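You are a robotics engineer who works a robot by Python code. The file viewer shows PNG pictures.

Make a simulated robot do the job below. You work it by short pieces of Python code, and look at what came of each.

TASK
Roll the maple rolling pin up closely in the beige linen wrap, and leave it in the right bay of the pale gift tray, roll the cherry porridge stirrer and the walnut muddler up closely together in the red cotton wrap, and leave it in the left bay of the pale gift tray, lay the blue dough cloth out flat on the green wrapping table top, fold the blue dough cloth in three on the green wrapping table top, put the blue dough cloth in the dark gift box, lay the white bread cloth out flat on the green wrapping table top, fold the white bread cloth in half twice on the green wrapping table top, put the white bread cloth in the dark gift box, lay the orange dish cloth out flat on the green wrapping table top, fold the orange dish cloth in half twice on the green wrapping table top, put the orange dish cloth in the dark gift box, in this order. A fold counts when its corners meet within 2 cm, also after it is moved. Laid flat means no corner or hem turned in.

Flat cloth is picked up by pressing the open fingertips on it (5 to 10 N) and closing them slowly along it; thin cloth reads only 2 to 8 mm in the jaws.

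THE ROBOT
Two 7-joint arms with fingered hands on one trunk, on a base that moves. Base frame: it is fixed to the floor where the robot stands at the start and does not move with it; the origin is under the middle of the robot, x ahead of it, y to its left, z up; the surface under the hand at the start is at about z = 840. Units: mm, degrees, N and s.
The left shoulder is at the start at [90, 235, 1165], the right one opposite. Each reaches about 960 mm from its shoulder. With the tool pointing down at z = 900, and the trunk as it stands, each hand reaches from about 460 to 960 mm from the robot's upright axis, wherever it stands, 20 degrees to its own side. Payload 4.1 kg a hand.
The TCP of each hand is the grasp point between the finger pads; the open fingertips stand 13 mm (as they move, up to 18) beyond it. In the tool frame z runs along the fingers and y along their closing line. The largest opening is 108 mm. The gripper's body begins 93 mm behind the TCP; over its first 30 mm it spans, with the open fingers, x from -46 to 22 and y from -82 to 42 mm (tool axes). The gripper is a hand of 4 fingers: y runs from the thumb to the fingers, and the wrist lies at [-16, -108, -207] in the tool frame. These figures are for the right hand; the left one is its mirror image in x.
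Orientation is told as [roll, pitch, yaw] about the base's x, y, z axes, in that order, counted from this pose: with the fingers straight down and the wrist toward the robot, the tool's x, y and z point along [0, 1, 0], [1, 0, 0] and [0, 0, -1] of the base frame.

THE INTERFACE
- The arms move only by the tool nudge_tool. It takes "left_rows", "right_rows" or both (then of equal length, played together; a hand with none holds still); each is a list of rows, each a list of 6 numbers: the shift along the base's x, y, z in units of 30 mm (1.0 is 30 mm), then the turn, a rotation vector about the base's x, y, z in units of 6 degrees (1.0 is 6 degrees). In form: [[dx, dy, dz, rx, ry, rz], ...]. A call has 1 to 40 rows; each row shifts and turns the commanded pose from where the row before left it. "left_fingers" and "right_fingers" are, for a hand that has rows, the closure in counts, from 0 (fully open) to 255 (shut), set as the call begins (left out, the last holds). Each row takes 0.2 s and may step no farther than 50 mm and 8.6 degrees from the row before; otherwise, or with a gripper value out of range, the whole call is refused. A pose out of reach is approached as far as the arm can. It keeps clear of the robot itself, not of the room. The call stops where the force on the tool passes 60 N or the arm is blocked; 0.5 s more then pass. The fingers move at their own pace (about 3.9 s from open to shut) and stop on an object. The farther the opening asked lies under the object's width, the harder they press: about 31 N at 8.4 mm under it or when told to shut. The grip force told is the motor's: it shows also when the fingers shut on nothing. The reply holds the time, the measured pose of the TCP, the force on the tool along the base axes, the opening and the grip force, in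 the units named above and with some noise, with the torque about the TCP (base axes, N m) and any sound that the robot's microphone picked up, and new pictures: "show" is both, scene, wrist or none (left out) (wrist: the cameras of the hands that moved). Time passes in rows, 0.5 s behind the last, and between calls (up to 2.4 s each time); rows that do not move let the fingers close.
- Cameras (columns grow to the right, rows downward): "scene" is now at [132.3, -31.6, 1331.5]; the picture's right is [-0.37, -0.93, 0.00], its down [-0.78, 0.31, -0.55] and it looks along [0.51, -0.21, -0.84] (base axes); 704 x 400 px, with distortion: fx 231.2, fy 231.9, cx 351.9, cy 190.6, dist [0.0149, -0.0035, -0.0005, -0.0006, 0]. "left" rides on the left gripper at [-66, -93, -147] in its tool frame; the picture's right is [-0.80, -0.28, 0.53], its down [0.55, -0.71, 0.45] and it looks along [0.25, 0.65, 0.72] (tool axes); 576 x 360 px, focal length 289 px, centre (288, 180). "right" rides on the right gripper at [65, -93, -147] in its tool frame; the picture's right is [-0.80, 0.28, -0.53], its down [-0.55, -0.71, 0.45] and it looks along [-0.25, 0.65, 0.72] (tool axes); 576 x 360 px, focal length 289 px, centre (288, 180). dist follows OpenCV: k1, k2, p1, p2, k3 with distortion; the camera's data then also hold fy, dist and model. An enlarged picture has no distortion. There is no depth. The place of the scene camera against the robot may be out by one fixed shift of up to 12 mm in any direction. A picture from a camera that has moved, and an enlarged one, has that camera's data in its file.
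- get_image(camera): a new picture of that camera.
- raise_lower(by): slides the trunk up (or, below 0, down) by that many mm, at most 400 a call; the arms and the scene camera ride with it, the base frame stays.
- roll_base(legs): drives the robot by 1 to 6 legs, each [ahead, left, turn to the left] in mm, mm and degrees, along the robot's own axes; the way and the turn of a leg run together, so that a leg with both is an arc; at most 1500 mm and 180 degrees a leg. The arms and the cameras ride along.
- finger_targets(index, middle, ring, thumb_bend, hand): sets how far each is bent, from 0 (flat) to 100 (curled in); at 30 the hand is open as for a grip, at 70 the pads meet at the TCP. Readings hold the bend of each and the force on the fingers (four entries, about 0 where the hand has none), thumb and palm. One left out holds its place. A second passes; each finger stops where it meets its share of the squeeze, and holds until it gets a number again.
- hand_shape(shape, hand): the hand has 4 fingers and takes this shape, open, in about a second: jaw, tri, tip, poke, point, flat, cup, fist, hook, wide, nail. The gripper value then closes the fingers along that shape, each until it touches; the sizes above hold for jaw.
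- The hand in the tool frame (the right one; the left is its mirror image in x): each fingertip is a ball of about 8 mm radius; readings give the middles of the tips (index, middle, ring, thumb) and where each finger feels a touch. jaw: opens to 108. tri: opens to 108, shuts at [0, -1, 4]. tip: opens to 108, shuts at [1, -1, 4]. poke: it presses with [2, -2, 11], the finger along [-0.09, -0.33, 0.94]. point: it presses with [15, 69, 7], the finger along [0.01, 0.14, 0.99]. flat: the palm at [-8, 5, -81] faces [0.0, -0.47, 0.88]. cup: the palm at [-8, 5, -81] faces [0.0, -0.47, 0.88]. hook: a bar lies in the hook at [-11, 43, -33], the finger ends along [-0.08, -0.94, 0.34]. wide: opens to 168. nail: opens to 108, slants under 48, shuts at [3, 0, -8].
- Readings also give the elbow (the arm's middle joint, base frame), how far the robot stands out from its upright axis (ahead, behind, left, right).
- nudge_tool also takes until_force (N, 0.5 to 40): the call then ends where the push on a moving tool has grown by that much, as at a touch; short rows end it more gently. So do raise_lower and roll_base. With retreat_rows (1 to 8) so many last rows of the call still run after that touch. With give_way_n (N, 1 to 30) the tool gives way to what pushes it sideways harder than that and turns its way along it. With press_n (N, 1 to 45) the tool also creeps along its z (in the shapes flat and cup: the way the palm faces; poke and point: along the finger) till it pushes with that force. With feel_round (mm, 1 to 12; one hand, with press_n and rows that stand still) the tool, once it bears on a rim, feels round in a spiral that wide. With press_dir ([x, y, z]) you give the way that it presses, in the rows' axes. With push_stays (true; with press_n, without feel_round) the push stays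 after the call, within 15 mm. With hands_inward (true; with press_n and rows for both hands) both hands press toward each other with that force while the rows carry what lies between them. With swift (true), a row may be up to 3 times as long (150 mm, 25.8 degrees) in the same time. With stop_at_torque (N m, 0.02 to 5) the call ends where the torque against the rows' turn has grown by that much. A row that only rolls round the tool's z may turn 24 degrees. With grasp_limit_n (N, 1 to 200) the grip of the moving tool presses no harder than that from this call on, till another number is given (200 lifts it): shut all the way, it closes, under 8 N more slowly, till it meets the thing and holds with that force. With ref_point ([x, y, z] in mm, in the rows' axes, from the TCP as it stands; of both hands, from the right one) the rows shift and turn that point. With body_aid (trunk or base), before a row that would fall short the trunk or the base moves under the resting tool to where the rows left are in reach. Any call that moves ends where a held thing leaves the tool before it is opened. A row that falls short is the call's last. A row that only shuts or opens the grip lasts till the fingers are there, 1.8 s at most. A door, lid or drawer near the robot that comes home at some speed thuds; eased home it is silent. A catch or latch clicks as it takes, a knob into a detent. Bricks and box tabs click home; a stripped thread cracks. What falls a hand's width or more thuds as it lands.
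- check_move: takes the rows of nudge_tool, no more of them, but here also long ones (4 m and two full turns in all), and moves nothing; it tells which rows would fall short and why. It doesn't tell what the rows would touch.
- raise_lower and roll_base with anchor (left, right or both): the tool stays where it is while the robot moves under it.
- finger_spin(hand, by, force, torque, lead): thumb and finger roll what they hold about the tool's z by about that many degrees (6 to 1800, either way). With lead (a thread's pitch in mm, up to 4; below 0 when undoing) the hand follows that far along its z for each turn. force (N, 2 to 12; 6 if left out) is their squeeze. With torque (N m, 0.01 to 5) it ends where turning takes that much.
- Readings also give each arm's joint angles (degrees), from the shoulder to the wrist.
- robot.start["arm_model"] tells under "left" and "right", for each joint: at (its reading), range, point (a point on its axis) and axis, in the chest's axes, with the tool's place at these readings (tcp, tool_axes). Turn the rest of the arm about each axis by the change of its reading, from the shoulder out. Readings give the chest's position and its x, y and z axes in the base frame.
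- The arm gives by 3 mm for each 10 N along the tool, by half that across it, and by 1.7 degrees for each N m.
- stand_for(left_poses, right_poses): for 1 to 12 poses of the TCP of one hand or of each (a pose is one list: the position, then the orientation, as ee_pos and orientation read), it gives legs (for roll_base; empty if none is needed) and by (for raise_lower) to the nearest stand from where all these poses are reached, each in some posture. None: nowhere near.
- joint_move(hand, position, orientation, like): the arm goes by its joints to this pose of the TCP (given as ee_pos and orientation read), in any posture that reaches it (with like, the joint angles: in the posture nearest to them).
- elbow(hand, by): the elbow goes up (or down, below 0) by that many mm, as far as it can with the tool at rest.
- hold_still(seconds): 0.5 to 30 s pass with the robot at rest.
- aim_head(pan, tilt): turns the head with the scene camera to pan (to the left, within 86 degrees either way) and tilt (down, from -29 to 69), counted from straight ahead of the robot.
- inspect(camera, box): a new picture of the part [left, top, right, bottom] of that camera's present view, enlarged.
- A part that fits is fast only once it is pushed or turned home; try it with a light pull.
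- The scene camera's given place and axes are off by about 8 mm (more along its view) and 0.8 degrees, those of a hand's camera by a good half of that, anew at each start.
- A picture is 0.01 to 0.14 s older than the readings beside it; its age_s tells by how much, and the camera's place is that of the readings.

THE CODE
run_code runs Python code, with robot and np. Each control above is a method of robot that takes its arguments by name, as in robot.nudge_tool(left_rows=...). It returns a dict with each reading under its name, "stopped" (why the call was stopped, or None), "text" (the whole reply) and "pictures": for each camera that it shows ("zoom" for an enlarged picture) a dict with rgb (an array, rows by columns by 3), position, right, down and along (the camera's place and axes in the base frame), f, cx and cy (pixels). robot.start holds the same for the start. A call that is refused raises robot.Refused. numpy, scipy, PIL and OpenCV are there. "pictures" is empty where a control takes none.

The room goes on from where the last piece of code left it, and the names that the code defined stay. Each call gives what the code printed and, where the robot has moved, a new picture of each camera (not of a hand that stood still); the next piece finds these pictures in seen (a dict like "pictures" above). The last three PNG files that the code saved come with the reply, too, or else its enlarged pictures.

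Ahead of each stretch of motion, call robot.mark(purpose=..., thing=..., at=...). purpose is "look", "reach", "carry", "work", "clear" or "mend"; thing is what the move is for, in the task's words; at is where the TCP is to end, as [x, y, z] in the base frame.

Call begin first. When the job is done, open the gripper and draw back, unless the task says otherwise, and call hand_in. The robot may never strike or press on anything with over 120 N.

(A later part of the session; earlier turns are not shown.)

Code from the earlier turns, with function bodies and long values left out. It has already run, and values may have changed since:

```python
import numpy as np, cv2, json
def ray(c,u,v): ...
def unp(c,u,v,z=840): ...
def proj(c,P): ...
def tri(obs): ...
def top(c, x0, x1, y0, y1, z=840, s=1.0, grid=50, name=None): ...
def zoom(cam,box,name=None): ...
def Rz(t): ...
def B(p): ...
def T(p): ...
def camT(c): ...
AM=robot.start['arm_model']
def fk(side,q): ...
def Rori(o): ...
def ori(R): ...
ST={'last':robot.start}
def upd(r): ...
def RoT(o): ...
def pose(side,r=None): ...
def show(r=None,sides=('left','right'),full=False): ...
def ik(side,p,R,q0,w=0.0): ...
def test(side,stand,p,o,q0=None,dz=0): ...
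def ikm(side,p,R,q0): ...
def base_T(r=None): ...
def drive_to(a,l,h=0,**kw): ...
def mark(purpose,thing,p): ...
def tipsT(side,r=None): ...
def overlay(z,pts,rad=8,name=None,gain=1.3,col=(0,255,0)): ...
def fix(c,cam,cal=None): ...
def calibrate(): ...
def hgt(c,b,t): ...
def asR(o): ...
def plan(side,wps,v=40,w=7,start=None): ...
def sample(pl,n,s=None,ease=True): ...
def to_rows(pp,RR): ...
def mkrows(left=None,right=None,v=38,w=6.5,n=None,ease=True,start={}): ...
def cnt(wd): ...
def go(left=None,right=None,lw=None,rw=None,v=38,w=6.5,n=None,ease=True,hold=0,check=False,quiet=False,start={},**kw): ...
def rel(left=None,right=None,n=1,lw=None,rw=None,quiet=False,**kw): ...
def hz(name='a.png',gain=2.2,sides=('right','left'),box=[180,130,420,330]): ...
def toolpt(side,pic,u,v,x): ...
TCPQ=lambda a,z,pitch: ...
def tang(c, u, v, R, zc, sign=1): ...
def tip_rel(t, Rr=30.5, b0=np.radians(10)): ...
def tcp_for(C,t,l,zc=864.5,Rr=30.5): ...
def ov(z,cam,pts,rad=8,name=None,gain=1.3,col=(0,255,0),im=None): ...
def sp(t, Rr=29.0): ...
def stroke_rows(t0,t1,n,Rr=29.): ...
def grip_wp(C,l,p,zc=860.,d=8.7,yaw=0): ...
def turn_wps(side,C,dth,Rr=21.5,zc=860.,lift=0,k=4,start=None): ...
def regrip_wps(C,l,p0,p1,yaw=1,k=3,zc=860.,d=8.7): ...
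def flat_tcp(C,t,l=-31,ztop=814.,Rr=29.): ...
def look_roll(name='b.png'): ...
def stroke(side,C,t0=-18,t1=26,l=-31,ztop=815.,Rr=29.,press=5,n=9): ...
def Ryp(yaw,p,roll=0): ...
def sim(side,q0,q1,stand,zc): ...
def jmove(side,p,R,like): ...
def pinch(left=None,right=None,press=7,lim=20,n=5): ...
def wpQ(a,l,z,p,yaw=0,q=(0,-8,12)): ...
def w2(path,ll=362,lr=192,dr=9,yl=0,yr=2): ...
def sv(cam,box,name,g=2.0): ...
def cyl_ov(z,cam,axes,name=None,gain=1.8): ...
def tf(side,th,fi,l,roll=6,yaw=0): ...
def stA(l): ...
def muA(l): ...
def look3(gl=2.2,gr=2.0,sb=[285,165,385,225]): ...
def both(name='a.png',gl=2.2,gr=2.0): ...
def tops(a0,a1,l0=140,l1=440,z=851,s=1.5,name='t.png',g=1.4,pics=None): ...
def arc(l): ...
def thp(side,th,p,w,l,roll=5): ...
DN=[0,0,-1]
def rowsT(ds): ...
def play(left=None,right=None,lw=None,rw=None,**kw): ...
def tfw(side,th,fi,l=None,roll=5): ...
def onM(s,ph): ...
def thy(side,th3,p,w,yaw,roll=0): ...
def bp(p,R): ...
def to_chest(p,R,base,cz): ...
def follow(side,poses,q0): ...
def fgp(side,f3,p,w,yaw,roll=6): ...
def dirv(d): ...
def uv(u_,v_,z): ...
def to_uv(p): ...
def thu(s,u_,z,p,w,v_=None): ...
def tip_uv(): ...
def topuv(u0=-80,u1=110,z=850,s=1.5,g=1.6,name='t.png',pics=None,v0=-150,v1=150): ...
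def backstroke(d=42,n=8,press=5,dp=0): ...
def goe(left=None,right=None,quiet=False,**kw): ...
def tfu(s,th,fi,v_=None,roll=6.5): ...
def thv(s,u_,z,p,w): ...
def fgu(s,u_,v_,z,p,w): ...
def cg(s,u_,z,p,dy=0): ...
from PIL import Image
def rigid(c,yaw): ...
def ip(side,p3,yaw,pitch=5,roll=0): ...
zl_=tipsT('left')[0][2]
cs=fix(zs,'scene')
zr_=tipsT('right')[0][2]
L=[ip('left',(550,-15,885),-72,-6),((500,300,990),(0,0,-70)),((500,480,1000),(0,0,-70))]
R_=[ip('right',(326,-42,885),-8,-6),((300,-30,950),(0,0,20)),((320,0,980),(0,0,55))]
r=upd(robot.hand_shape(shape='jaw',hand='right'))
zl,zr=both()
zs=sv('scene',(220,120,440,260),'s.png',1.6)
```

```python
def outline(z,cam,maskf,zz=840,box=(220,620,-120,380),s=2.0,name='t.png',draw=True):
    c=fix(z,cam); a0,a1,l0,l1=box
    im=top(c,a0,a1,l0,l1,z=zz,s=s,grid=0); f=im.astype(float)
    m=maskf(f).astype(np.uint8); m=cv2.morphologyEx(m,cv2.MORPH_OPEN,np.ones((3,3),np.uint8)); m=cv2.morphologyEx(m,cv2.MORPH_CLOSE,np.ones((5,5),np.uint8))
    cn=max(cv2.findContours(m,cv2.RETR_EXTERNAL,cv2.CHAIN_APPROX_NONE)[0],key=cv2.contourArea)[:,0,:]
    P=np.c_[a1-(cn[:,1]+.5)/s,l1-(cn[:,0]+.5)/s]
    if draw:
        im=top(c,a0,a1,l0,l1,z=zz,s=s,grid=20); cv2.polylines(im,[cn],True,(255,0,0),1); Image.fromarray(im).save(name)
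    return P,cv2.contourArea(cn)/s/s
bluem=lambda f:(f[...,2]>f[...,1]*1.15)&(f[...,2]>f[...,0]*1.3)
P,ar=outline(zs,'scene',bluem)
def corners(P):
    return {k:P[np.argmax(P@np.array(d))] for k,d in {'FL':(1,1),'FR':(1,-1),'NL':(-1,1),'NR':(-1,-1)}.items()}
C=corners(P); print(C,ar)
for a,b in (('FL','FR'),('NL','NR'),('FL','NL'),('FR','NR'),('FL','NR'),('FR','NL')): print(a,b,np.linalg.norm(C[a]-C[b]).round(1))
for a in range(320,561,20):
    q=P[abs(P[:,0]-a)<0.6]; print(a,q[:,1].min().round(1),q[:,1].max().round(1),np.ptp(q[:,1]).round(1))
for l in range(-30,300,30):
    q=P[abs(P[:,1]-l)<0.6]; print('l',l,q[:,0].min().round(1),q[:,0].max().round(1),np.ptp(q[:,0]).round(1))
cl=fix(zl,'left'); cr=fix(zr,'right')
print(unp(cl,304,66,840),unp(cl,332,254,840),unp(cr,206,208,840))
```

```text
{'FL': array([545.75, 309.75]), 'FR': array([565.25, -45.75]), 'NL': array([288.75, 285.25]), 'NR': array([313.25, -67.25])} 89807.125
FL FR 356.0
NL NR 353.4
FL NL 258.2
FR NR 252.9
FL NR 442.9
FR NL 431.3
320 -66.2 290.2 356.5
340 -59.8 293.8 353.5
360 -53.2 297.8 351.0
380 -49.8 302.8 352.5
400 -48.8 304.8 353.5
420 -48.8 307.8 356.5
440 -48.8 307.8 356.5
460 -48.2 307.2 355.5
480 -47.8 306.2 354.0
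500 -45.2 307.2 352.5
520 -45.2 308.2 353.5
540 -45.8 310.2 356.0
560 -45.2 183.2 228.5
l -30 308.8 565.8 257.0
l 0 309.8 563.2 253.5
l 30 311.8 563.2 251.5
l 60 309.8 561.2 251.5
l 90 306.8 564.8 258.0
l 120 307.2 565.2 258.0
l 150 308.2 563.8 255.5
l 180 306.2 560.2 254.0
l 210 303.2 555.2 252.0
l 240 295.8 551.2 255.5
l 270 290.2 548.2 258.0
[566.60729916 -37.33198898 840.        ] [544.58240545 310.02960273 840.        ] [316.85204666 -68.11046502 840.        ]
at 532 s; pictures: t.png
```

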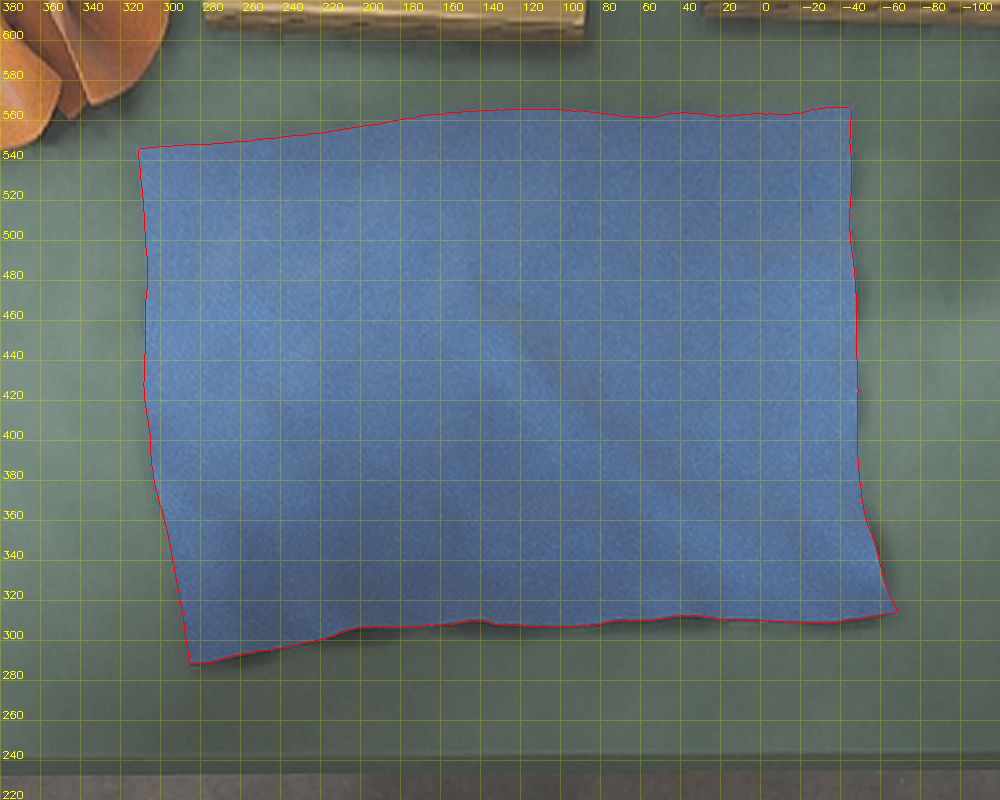

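```python
L=[((525,230,930),(0,0,-85)),((525,191,875),(0,-0.5,-90)),((525,191,856),(0,-0.5,-90))]
R_=[((330,100,930),(0,0,80)),((330,175,875),(0,-0.5,90)),((330,175,856),(0,-0.5,90))]
L2=[((528,130,935),(0,0,-90)),((530,60,940),(0,5,-90)),((532,-15,870),(0,20,-90))]
R2=[((333,120,935),(0,0,90)),((335,50,940),(0,-5,90)),((337,-30,870),(0,-20,90))]
go(left=L+L2,right=R_+R2,check=True)
for side,W in (('left',L+L2),('right',R_+R2)):
    q=ST['last'][side+'_joint angles']
    for p,o in W:
        q,e,m=ikm(side,*to_chest(p,Rori(o) if False else Ryp(o[2],o[1],o[0]),base_T(),1243),q); print(side,p,q.round(),round(e,1),round(m))
print(AM['right']['range'],AM['left']['range'])
```

```text
check 19 left hand would fall short: row 18, 19 (row 18: the arm is stretched; short by 11.0 mm and 1.0 degrees; the last pose is in reach with the trunk moved by -100.0 mm; with body_aid the robot looks for a place from which the rows are in reach)
left fingertips at the last pose, as now bent (base frame): [[467.0, -247.0, 846.0], [484.0, -255.0, 845.0], [500.0, -263.0, 849.0], [521.0, -146.0, 889.0]]
right fingertips at the last pose, as now bent (base frame): [[318.0, -87.0, 887.0], [334.0, -97.0, 886.0], [351.0, -102.0, 889.0], [293.0, -200.0, 848.0]]
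left (525, 230, 930) [ 63.  40. -54.  77.  97. -67. -45.] 0.0 48
left (525, 191, 875) [ 61.  32. -54.  68.  95. -67. -53.] 0.0 48
left (525, 191, 856) [ 60.  30. -54.  66.  94. -66. -55.] 0.0 49
left (528, 130, 935) [ 68.  29. -57.  70.  96. -67. -45.] 0.0 48
left (530, 60, 940) [ 75.  20. -62.  62.  94. -67. -41.] 0.0 43
left (532, -15, 870) [ 83.  -7. -69.  21.  91. -67. -50.] 10.4 16
right (330, 100, 930) [ 74.  50. -87. 122.  68. -38.  13.] 0.0 22
right (330, 175, 875) [ 59.  33. -72. 109.  70. -53.  -7.] 0.0 35
right (330, 175, 856) [ 56.  31. -70. 108.  68. -54.  -9.] 0.0 36
right (333, 120, 935) [ 62.  42. -67. 117.  78. -56.  -8.] 0.0 27
right (335, 50, 940) [ 52.  51. -57. 120.  86. -56. -20.] 0.0 24
right (337, -30, 870) [ 31.  52. -39. 109. 102. -56. -53.] 0.0 35
[[-66.0, 170.0], [-23.0, 147.0], [-147.0, 147.0], [2.0, 144.0], [-164.0, 164.0], [-115.0, 115.0], [-172.0, 172.0]] [[-66.0, 170.0], [-23.0, 147.0], [-147.0, 147.0], [2.0, 144.0], [-164.0, 164.0], [-115.0, 115.0], [-172.0, 172.0]]
at 532 s; pictures: scene
```

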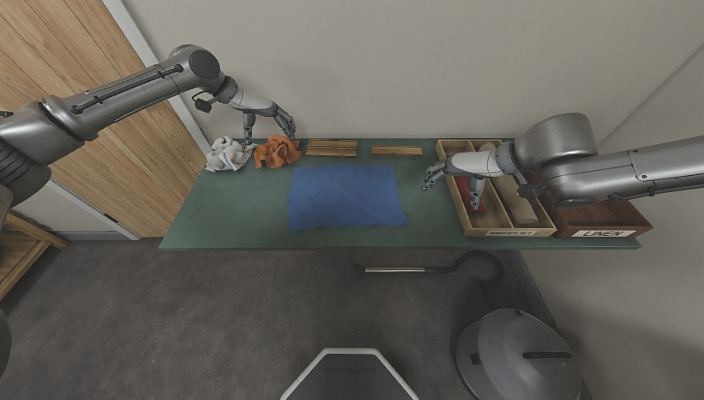

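```python
L=[((360,260,950),(0,0,-85)),((330,175,885),(0,-0.5,-90)),((330,175,860),(0,-0.5,-90))]
R_=[((490,90,950),(0,0,78)),((525,191,885),(0,-0.5,90)),((525,191,860),(0,-0.5,90))]
L2=[((333,120,935),(0,0,-90)),((335,50,940),(0,5,-90)),((337,-30,870),(0,20,-90))]
R2=[((528,130,935),(0,0,90)),((530,60,940),(0,-5,90)),((532,-15,870),(0,-20,90))]
r=go(left=L+L2,right=R_+R2,check=True)
if 'every row' in r['text']:
    mark('reach','blue dough cloth',(525,191,856))
    r=goe(left=L,right=R_,lw=70,rw=70)
    show(full=True)
    zl,zr=both()
    zs=sv('scene',(220,120,440,260),'s.png',1.6)
```

```text
check 21 every row is in reach
left fingertips at the last pose, as now bent (base frame): [[278.0, -194.0, 846.0], [295.0, -202.0, 845.0], [312.0, -210.0, 849.0], [332.0, -93.0, 889.0]]
right fingertips at the last pose, as now bent (base frame): [[507.0, -141.0, 887.0], [522.0, -150.0, 886.0], [539.0, -156.0, 889.0], [481.0, -253.0, 848.0]]
left pos [330.  174.3 860.3] ori [  0.1  -0.4 -90.1] F [-1.8 -0.3  0.7] w 69.4 gf 0.0 ff [0.0, 0.0, 0.1, 0.0, 0.0, 0.0]
right pos [525.7 190.6 859.9] ori [ 0.1 -0.4 89.9] F [-0.7 -0.1 -0.5] w 69.2 gf 0.1 ff [0.0, 0.0, 0.1, 0.1, 0.0, 0.0]
  | left joints allow a turn about the tool's z of: [90.0, -110.0]
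  | right joints allow a turn about the tool's z of: [20.0, -10.0]
left pos [330.  174.3 860.3] ori [  0.1  -0.4 -90.1] F [-1.8 -0.3  0.7] w 69.4 gf 0.0 ff [0.0, 0.0, 0.1, 0.0, 0.0, 0.0]
   q [50.1, 49.1, -65.2, 116.6, 76.9, -52.6, -20.4] elbow [ 162.  574. 1106.] tips [[322.3, 131.5, 857.1], [340.2, 131.2, 857.3], [357.7, 131.3, 860.5], [334.3, 217.0, 857.1]]
right pos [525.7 190.6 859.9] ori [ 0.1 -0.4 89.9] F [-0.7 -0.1 -0.5] w 69.2 gf 0.1 ff [0.0, 0.0, 0.1, 0.1, 0.0, 0.0]
   q [79.5, 14.8, -82.6, 49.9, 118.4, -49.4, -54.6] elbow [ 270. -103. 1185.] tips [[517.4, 232.6, 855.8], [535.2, 233.5, 856.8], [553.8, 233.4, 860.4], [530.4, 148.1, 857.1]]
  | left joints allow a turn about the tool's z of: [90.0, -110.0]
  | right joints allow a turn about the tool's z of: [20.0, -10.0]
at 536 s; pictures: scene, right, left, a.png, s.png
```

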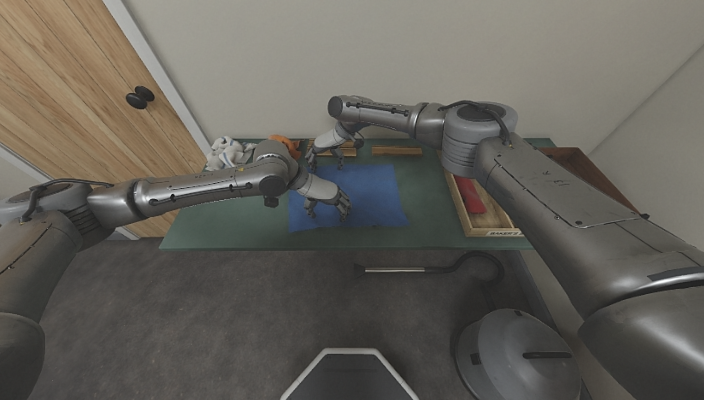

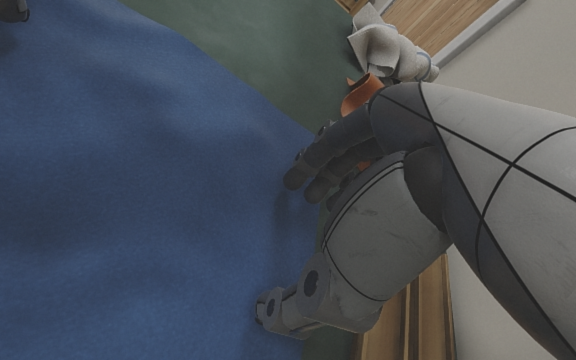

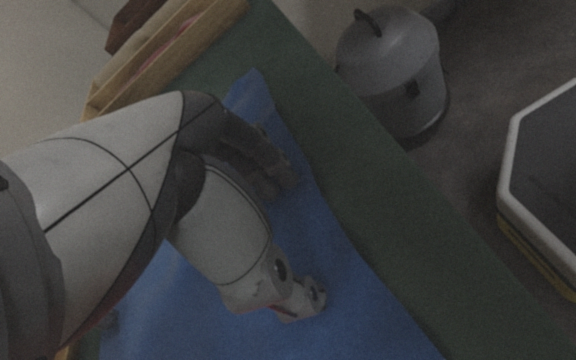

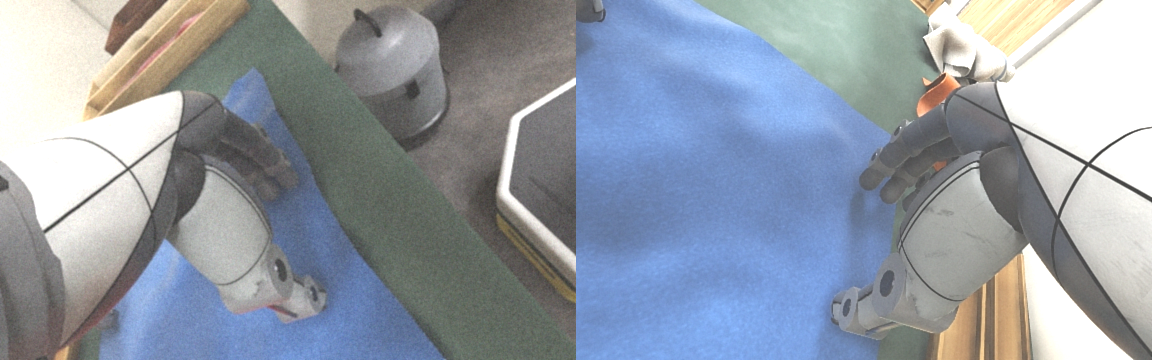

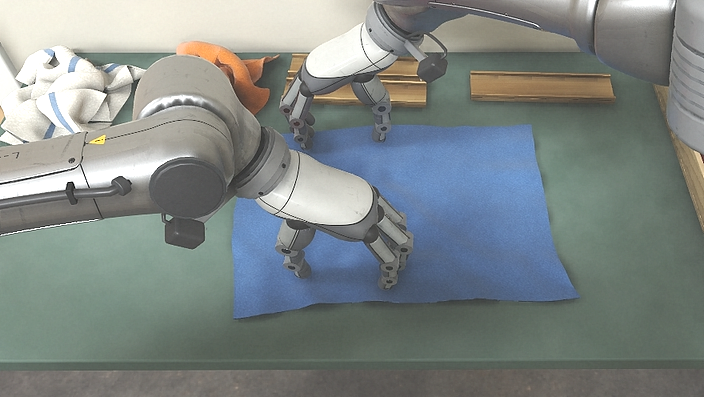

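```python
z3=zoom('scene',(295,145,365,225))
im=ov(z3,'scene',list(tipsT('left'))+list(tipsT('right')),gain=1.8); Image.fromarray(im).resize((im.shape[1]*2,im.shape[0]*2),Image.LANCZOS).save('s.png')
cr=fix(zr,'right'); print([unp(cr,u,v,840).round(1) for u,v in ((125,2),(200,47),(260,93),(310,130))])
```

```text
[array([347.8, 300.8, 840. ]), array([406.3, 312.2, 840. ]), array([467.3, 311.3, 840. ]), array([523.9, 312.2, 840. ])]
at 536 s; pictures: s.png
```

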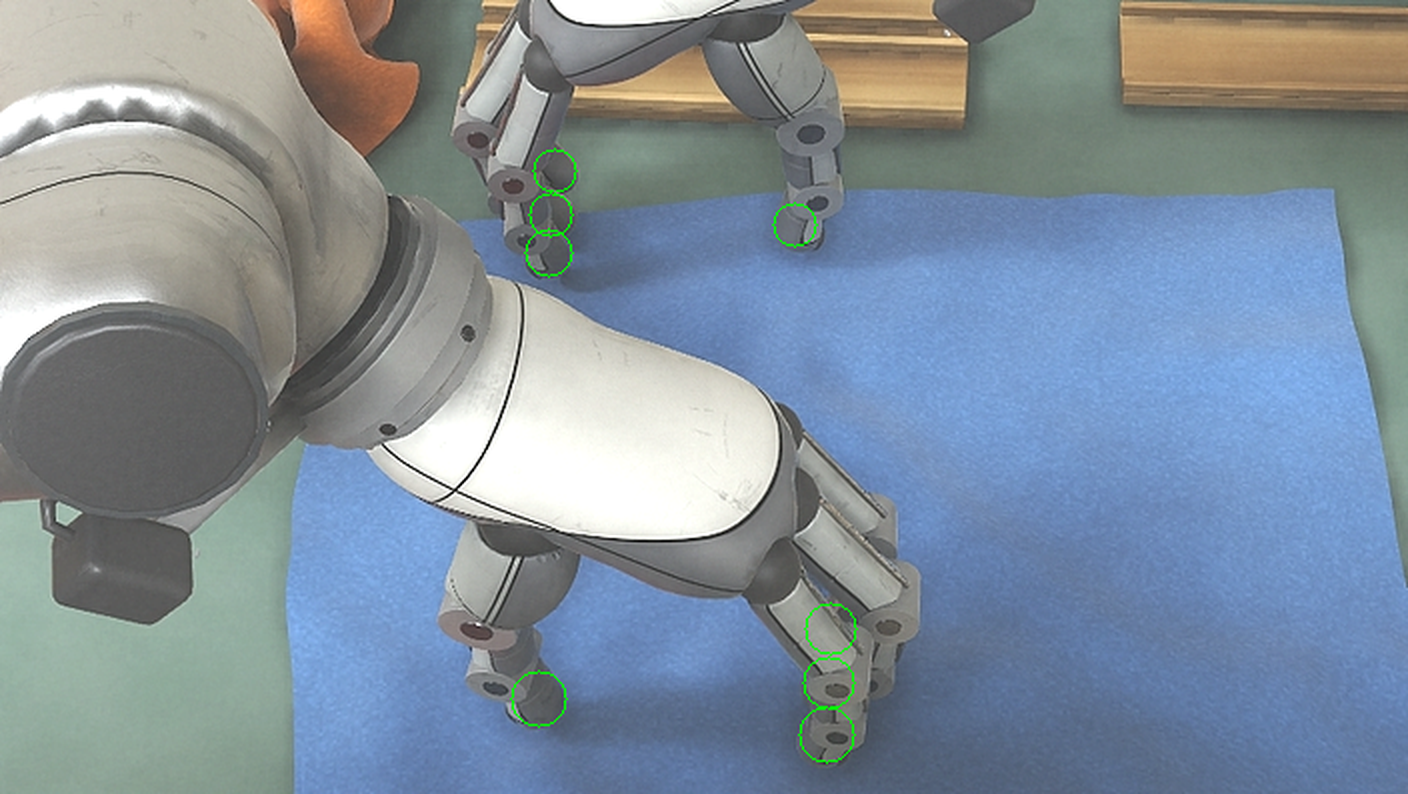

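```python
mark('work','blue dough cloth',(525,192,852))
r=rel(left=(0,1.5,-7),right=(0,1,-6.5),n=2,quiet=True)
r=rel(left=(0,0,0),right=(0,0,0),n=4,press_n=7,quiet=True); show(r,full=True)
r=rel(left=(0,0,0),right=(0,0,0),n=12,lw=0,rw=0,press_n=7,grasp_limit_n=25,quiet=True); show(r,full=True)
zl,zr=both()
zs=sv('scene',(260,130,420,250),'s.png',1.6)
```

```text
left pos [330.2 175.3 853.1] ori [  0.3  -0.6 -90.1] F [-1.2 -0.9  7.3] w 69.4 gf 0.1 ff [0.0, 0.0, 0.0, 0.0, 0.1, 0.1]
   q [49.5, 48.7, -65.5, 115.6, 76.7, -52.0, -21.4] elbow [ 160.  573. 1102.] tips [[320.4, 133.1, 849.2], [338.8, 133.1, 850.1], [357.9, 132.3, 853.6], [334.5, 218.1, 849.8]]
right pos [525.8 191.9 853. ] ori [-0.1 -0.6 89.7] F [-0.4 -1.8 10.2] w 70.7 gf 0.0 ff [0.0, 0.0, 0.0, 0.1, 0.1, 0.0]
   q [78.6, 13.6, -81.8, 47.9, 117.9, -49.6, -55.7] elbow [ 268.  -97. 1178.] tips [[517.6, 234.0, 849.0], [535.8, 233.6, 849.3], [554.0, 234.7, 853.7], [530.3, 148.6, 849.9]]
  | left joints allow a turn about the tool's z of: [90.0, -120.0]
  | right joints allow a turn about the tool's z of: [20.0, -10.0]
left pos [330.3 176.  854.1] ori [  0.2  -0.4 -90.1] F [-0.8 -0.4  5.3] w 0.0 gf 25.3 ff [0.0, 0.0, 0.1, 0.1, 0.0, 0.1]
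   q [49.7, 48.8, -65.4, 115.8, 76.7, -52.3, -21.2] elbow [ 160.  573. 1103.] tips [[321.3, 173.8, 849.7], [343.8, 175.1, 849.3], [358.8, 176.1, 854.7], [329.8, 186.8, 850.0]]
right pos [525.1 191.8 853.7] ori [ 0.  -0.3 89.9] F [-0.4  0.2  6.7] w 0.0 gf 25.0 ff [0.0, 0.0, 0.1, 0.1, 0.0, 0.0]
   q [78.7, 13.9, -81.9, 48.5, 117.7, -49.7, -55.2] elbow [ 268.  -98. 1179.] tips [[515.4, 193.4, 849.5], [533.9, 195.7, 849.9], [551.7, 192.9, 852.2], [525.0, 179.1, 850.2]]
  | left joints allow a turn about the tool's z of: [90.0, -120.0]
  | right joints allow a turn about the tool's z of: [20.0, -10.0]
at 544 s; pictures: scene, right, left, a.png, s.png
```

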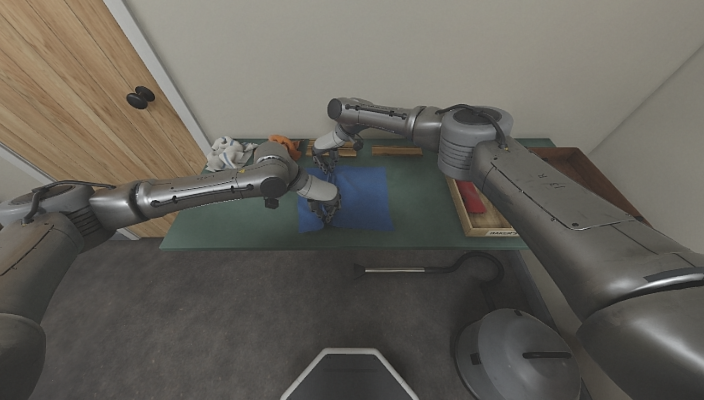

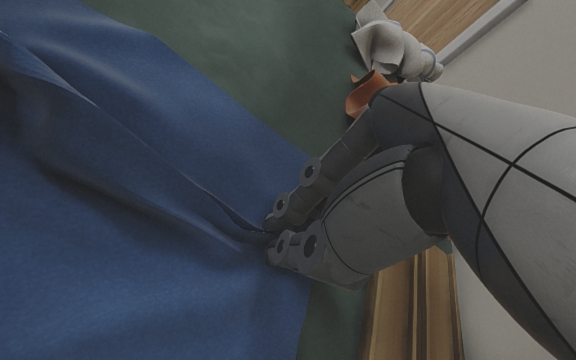

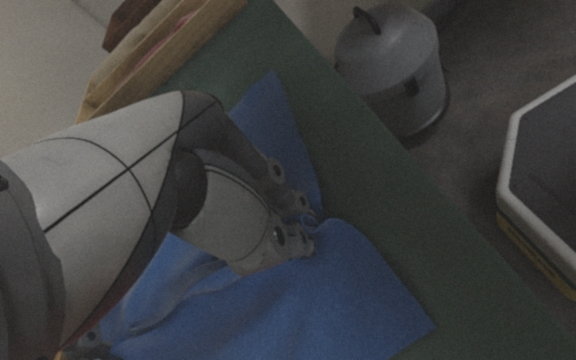

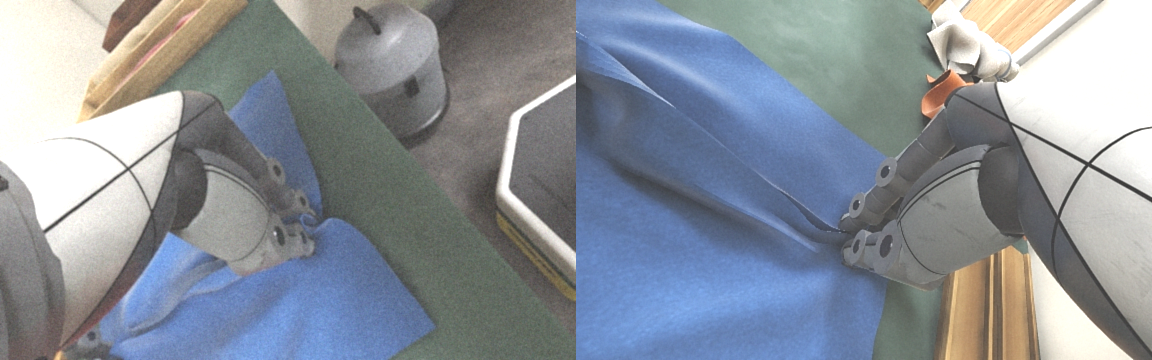

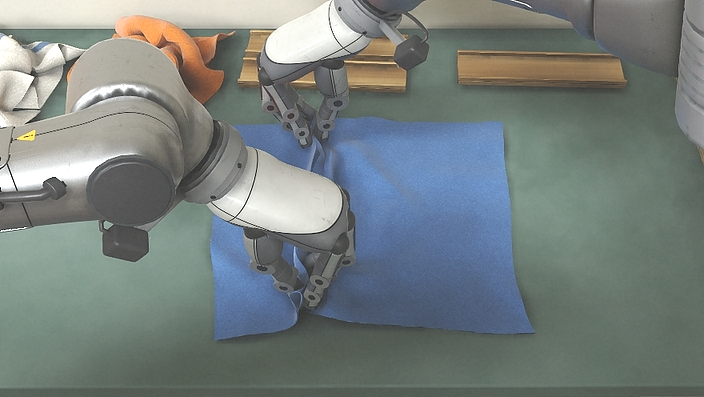

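```python
cs=fix(zs,'scene')
for k,(u,v) in {'NL':(216,340),'NR':(535,333),'FR':(502,122),'Lmid':(210,250)}.items(): print(k,unp(cs,u,v,840).round(1))
cr=fix(zr,'right'); print([unp(cr,u,v,840).round(1) for u,v in ((90,2),(152,34),(230,100),(310,157))])
z1=sv('left',(260,170,380,270),'l.png',3.2)
z2=sv('right',(170,170,310,280),'r.png',2.6)
z3=sv('scene',(305,150,355,230),'s.png',1.8)
```

```text
NL [285.6 255.  840. ]
NR [293.4 -21.8 840. ]
FR [551.4 -16.5 840. ]
Lmid [380.6 274.3 840. ]
[array([342.3, 271.6, 840. ]), array([380.2, 282.8, 840. ]), array([450.7, 274.4, 840. ]), array([529.4, 275.3, 840. ])]
at 544 s; pictures: l.png, r.png, s.png
```

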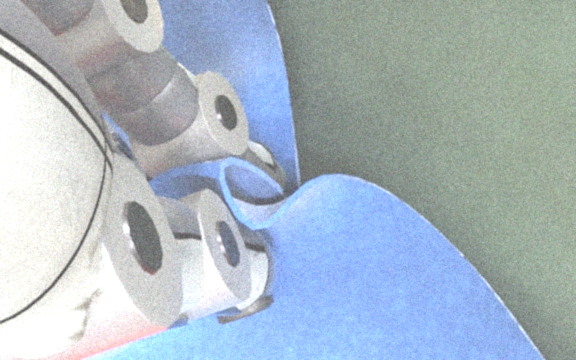

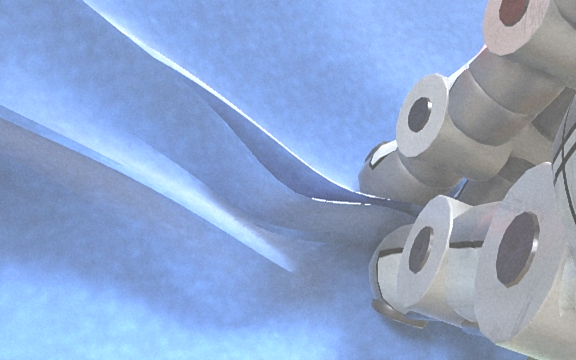

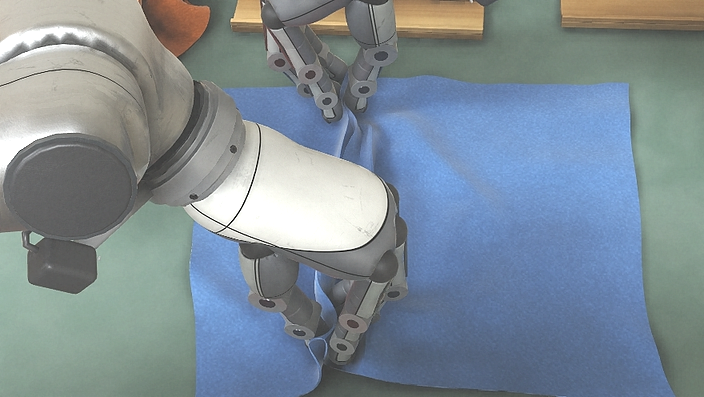

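```python
mark('work','blue dough cloth',(520,30,875))
L=[((326,150,890),(0,0,-90)),((322,100,932),(0,0,-90))]
R_=[((523,165,892),(0,0,90)),((521,110,936),(0,0,90))]
r=go(left=L,right=R_,v=16)
zl,zr=both()
zs=sv('scene',(270,120,430,250),'s.png',1.6)
```

```text
left pos [321.4  99.6 929.4] ori [ -0.2  -0.1 -90.1] F [-1.  -1.4  1.2] w 0.0 gf 25.2 ff [0.0, 0.0, 0.0, 0.0, 0.0, 0.0]
right pos [520.9 109.5 932.3] ori [ 0.1 -0.4 89.9] F [-1.5 -0.3 -0.6] w 0.0 gf 25.1 ff [0.0, 0.1, 0.0, 0.0, 0.0, 0.0]
  | left joints allow a turn about the tool's z of: [90.0, -100.0]
  | right joints allow a turn about the tool's z of: [20.0, -30.0]
at 547 s; pictures: scene, right, left, a.png, s.png
```

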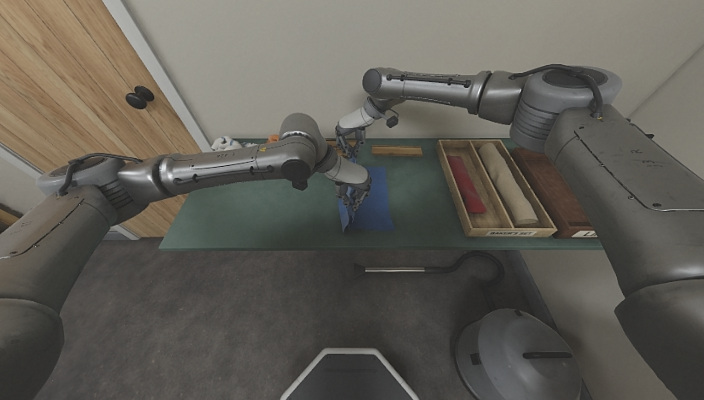

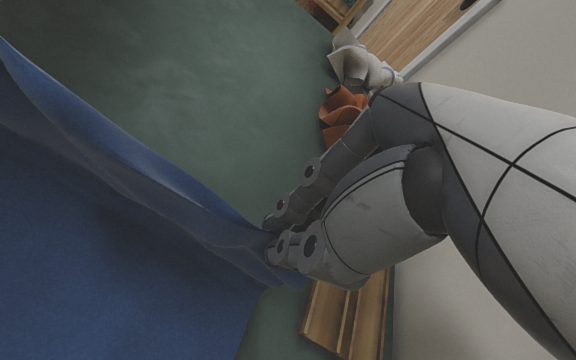

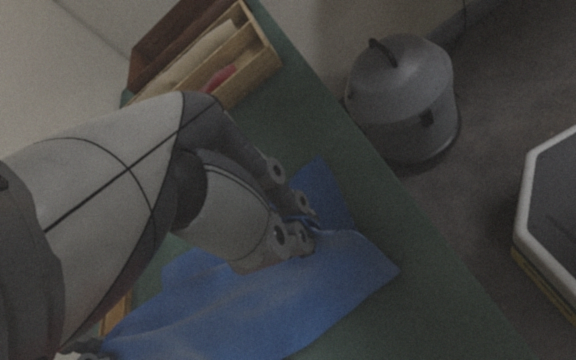

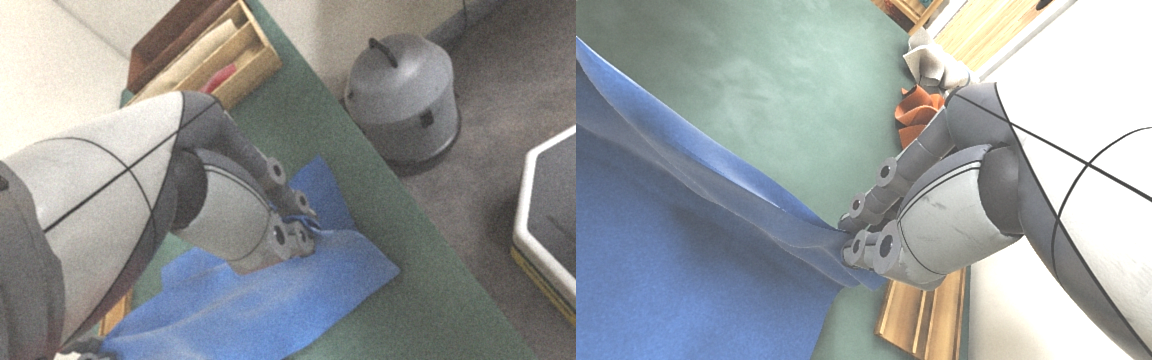

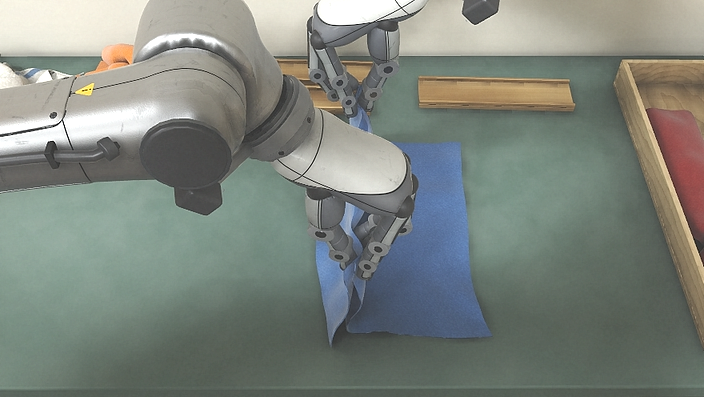

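```python
z3=sv('scene',(325,185,405,240),'s.png',1.9)
cs=fix(zs,'scene'); cl=fix(zl,'left')
print(tri([(cs,333,347),(cl,400,271)]))
for k,(u,v) in {'NR':(492,336),'FR':(459,142),'crease':(349,333)}.items(): print(k,unp(cs,u,v,840).round(1))
```

```text
(array([284.53281257, 125.76830505, 838.76105099]), [array([ 0.2, -0.1]), array([0.3, 0.1])])
NR [295.7 -23.9 840. ]
FR [552.4 -15.8 840. ]
crease [298.5 111.1 840. ]
at 547 s; pictures: s.png
```

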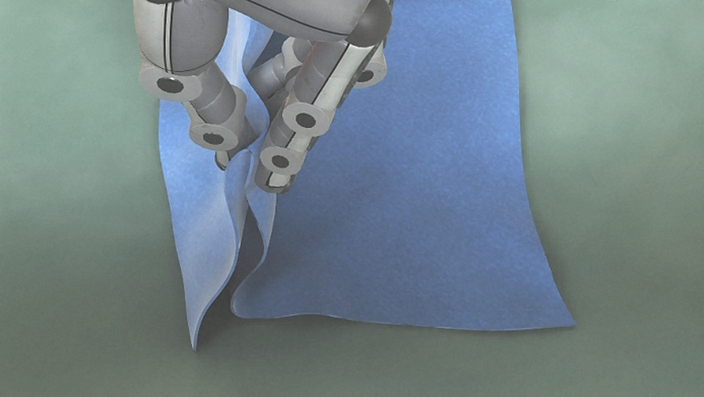

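```python
L=[((324,70,920),(0,8,-90)),((326,46,898),(0,16,-90)),((326,33,878),(0,20,-90))]
R_=[((524,78,923),(0,-8,90)),((526,52,900),(0,-16,90)),((526,38,878),(0,-20,90))]
r=go(left=L,right=R_,v=12,w=4)
zl,zr=both()
zs=sv('scene',(320,150,420,240),'s.png',1.8)
```

```text
left pos [326.6  32.9 877.9] ori [ -0.1  19.9 -89.8] F [-0.1 -0.3  1.8] w 0.0 gf 24.7 ff [0.0, 0.0, 0.1, 0.1, 0.1, 0.1]
right pos [526.9  38.3 878.1] ori [  0.1 -20.   90.1] F [ 0.8  0.4 -0.5] w 0.0 gf 25.4 ff [0.0, 0.0, 0.0, 0.0, 0.0, 0.0]
  | left joints allow a turn about the tool's z of: [120.0, -160.0]
  | right joints allow a turn about the tool's z of: [80.0, -20.0]
at 551 s; pictures: scene, right, left, a.png, s.png
```

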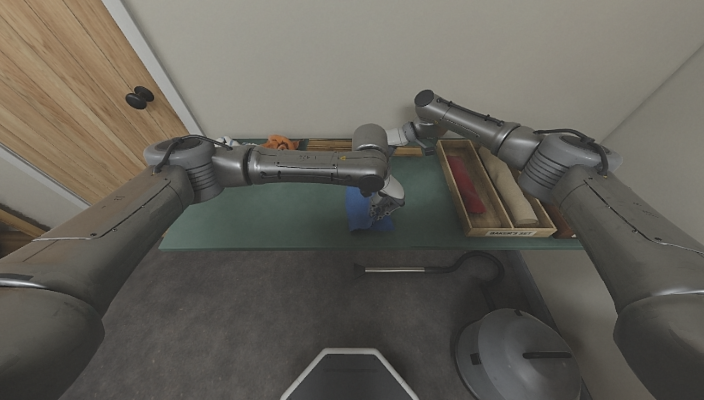

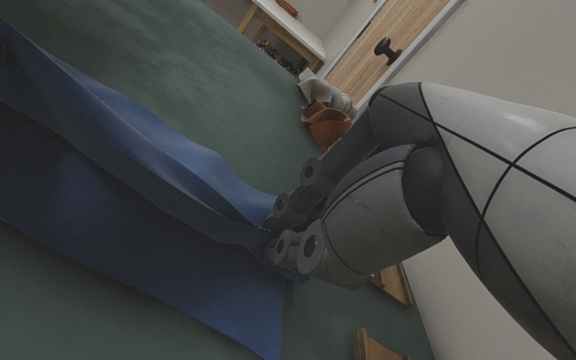

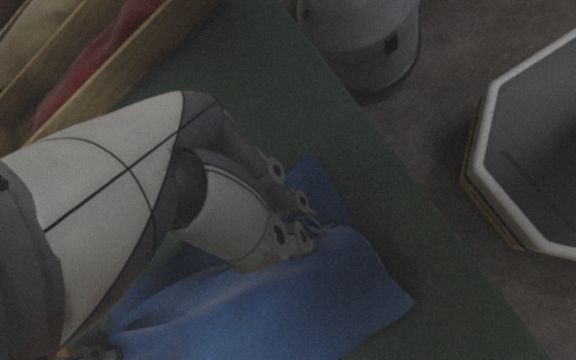

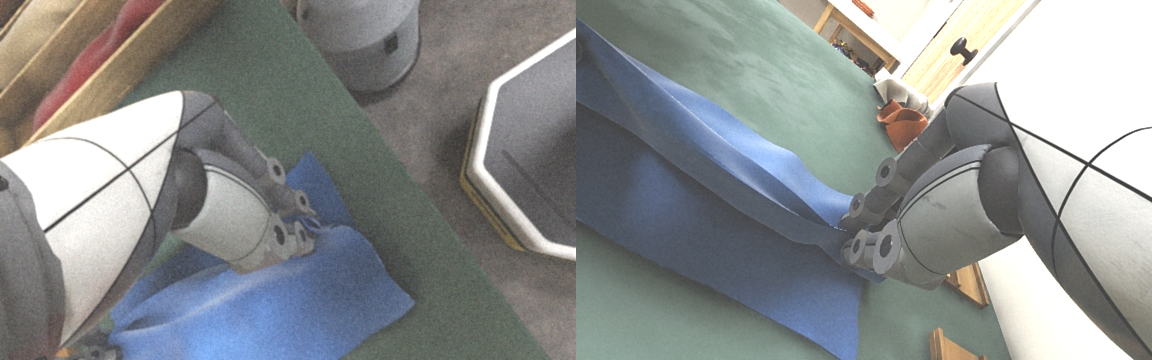

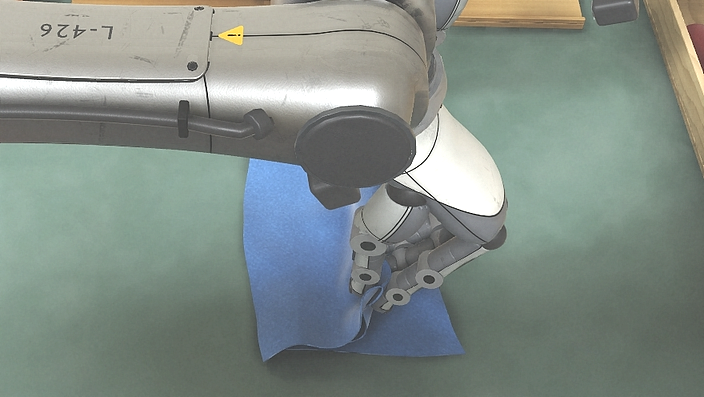

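```python
z3=sv('scene',(345,203,402,238),'s.png',1.9)
cs=fix(zs,'scene'); cl=fix(zl,'left'); cr=fix(zr,'right')
print('top corner',tri([(cs,264,362),(cl,416,302)]))
print('NR',unp(cs,463,353,840),unp(cl,306,152,840),'FR',unp(cr,281,358,840), 'hem',unp(cr,0,220,840))
z1=sv('left',(270,140,440,340),'l.png',3.4)
```

```text
top corner (array([287.44029032, 106.52498067, 841.9907485 ]), [array([1.5, 0.6]), array([0.4, 1.8])])
NR [295.8711299  -22.63455882 840.        ] [299.18751087 -23.4143273  840.        ] FR [555.99905397 -12.41902912 840.        ] hem [407.60077187 -11.51471349 840.        ]
at 551 s; pictures: s.png, l.png
```

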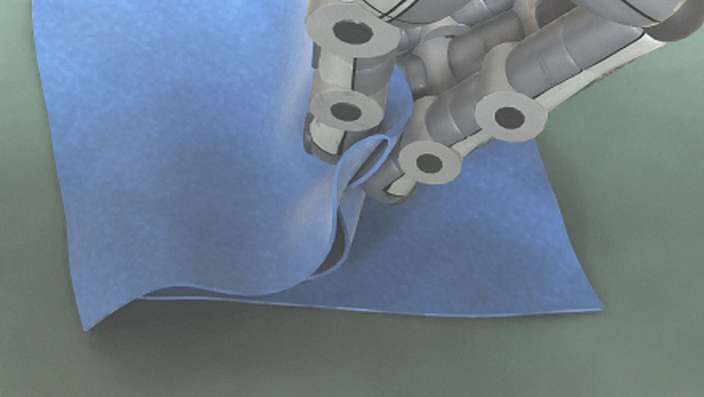

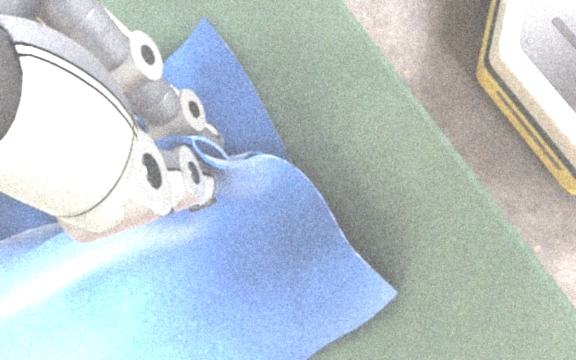

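```python
r=rel(left=(3,-15,-4),right=(3,-14,-4),n=3)
zs=zoom('scene',(320,150,420,240)); cs=fix(zs,'scene')
Image.fromarray(top(cs,260,460,-60,160,z=843,s=3.0,grid=20)).save('t.png')
zl,zr=both()
```

```text
left pos [329.5  18.6 874. ] ori [ -0.1  19.9 -89.8] F [-1.   0.9  0.8] w 0.0 gf 24.8 ff [0.1, 0.0, 0.0, 0.1, 0.1, 0.0]
right pos [529.4  23.4 874. ] ori [  0.1 -20.   90.1] F [-0.7  0.3  0.5] w 0.0 gf 24.5 ff [0.0, 0.0, 0.0, 0.1, 0.1, 0.1]
  | left joints allow a turn about the tool's z of: [100.0, -160.0]
  | right joints allow a turn about the tool's z of: [80.0, -20.0]
at 552 s; pictures: scene, right, left, t.png, a.png
```

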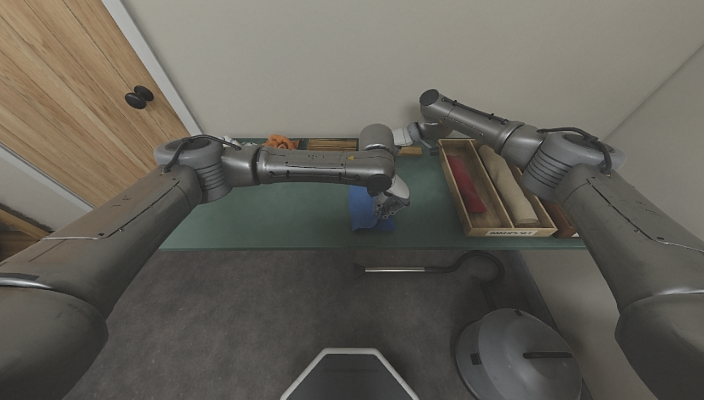

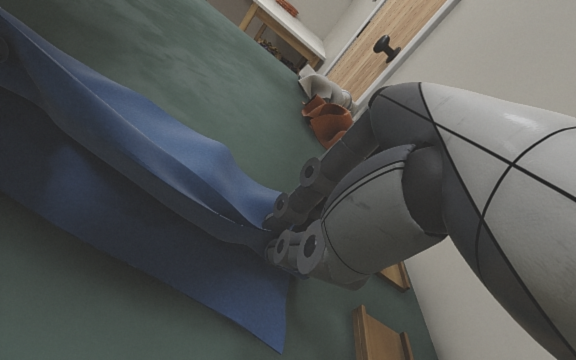

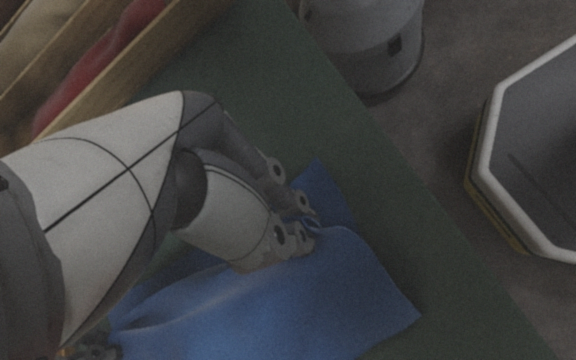

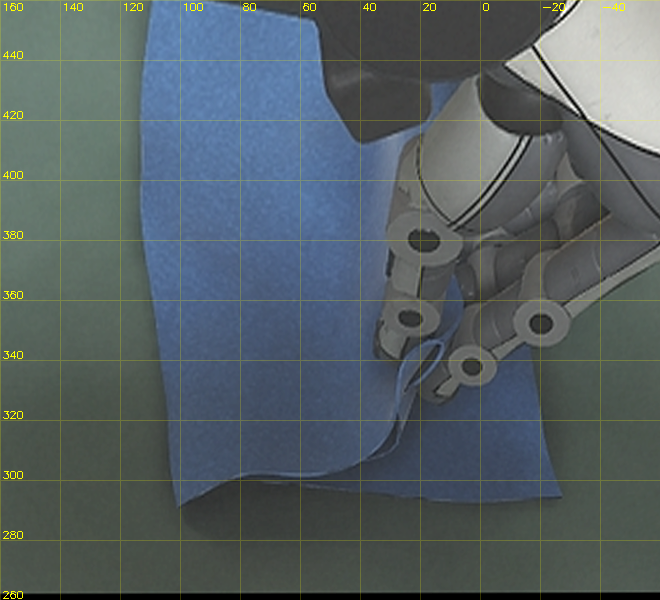

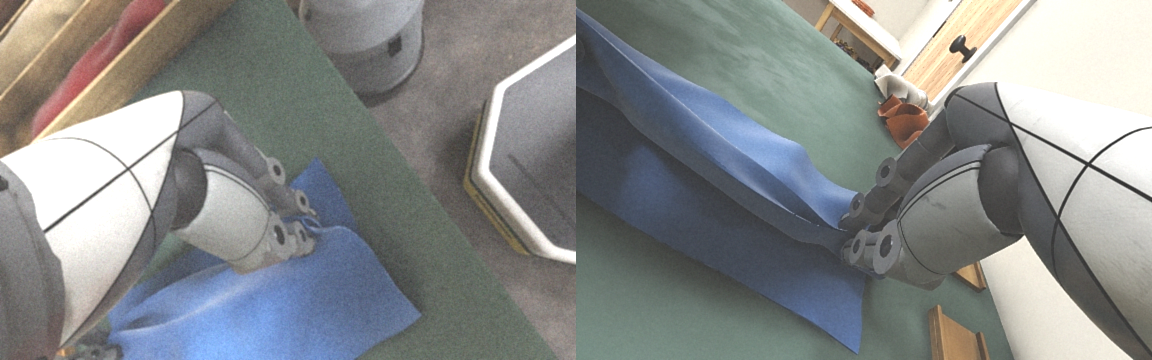

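```python
r=rel(left=(1,-10,0),right=(0,-9,0),n=2,quiet=True)
mark('clear','blue dough cloth',(530,-10,960))
pl,Rl=pose('left'); pr,Rr=pose('right')
r=go(left=[(pl+[0,-8,8],(0,14,-90))],right=[(pr+[0,-8,8],(0,-14,90))],n=10,lw=60,rw=60,ease=False)
zl,zr=both()
zs=sv('scene',(335,180,420,240),'s.png',1.8)
```

```text
left pos [3.301e+02 1.000e-01 8.820e+02] ori [  0.2  14.2 -90.1] F [-1.4 -0.3  1.5] w 60.3 gf 0.2 ff [0.0, 0.0, 0.0, 0.1, 0.0, 0.1]
right pos [529.4   6.3 881.7] ori [  0.  -14.2  90.2] F [-0.2 -0.8 -0.1] w 60.3 gf 0.0 ff [0.1, 0.1, 0.0, 0.0, 0.1, 0.0]
  | left joints allow a turn about the tool's z of: [100.0, -160.0]
  | right joints allow a turn about the tool's z of: [40.0, -30.0]
at 555 s; pictures: scene, right, left, a.png, s.png
```

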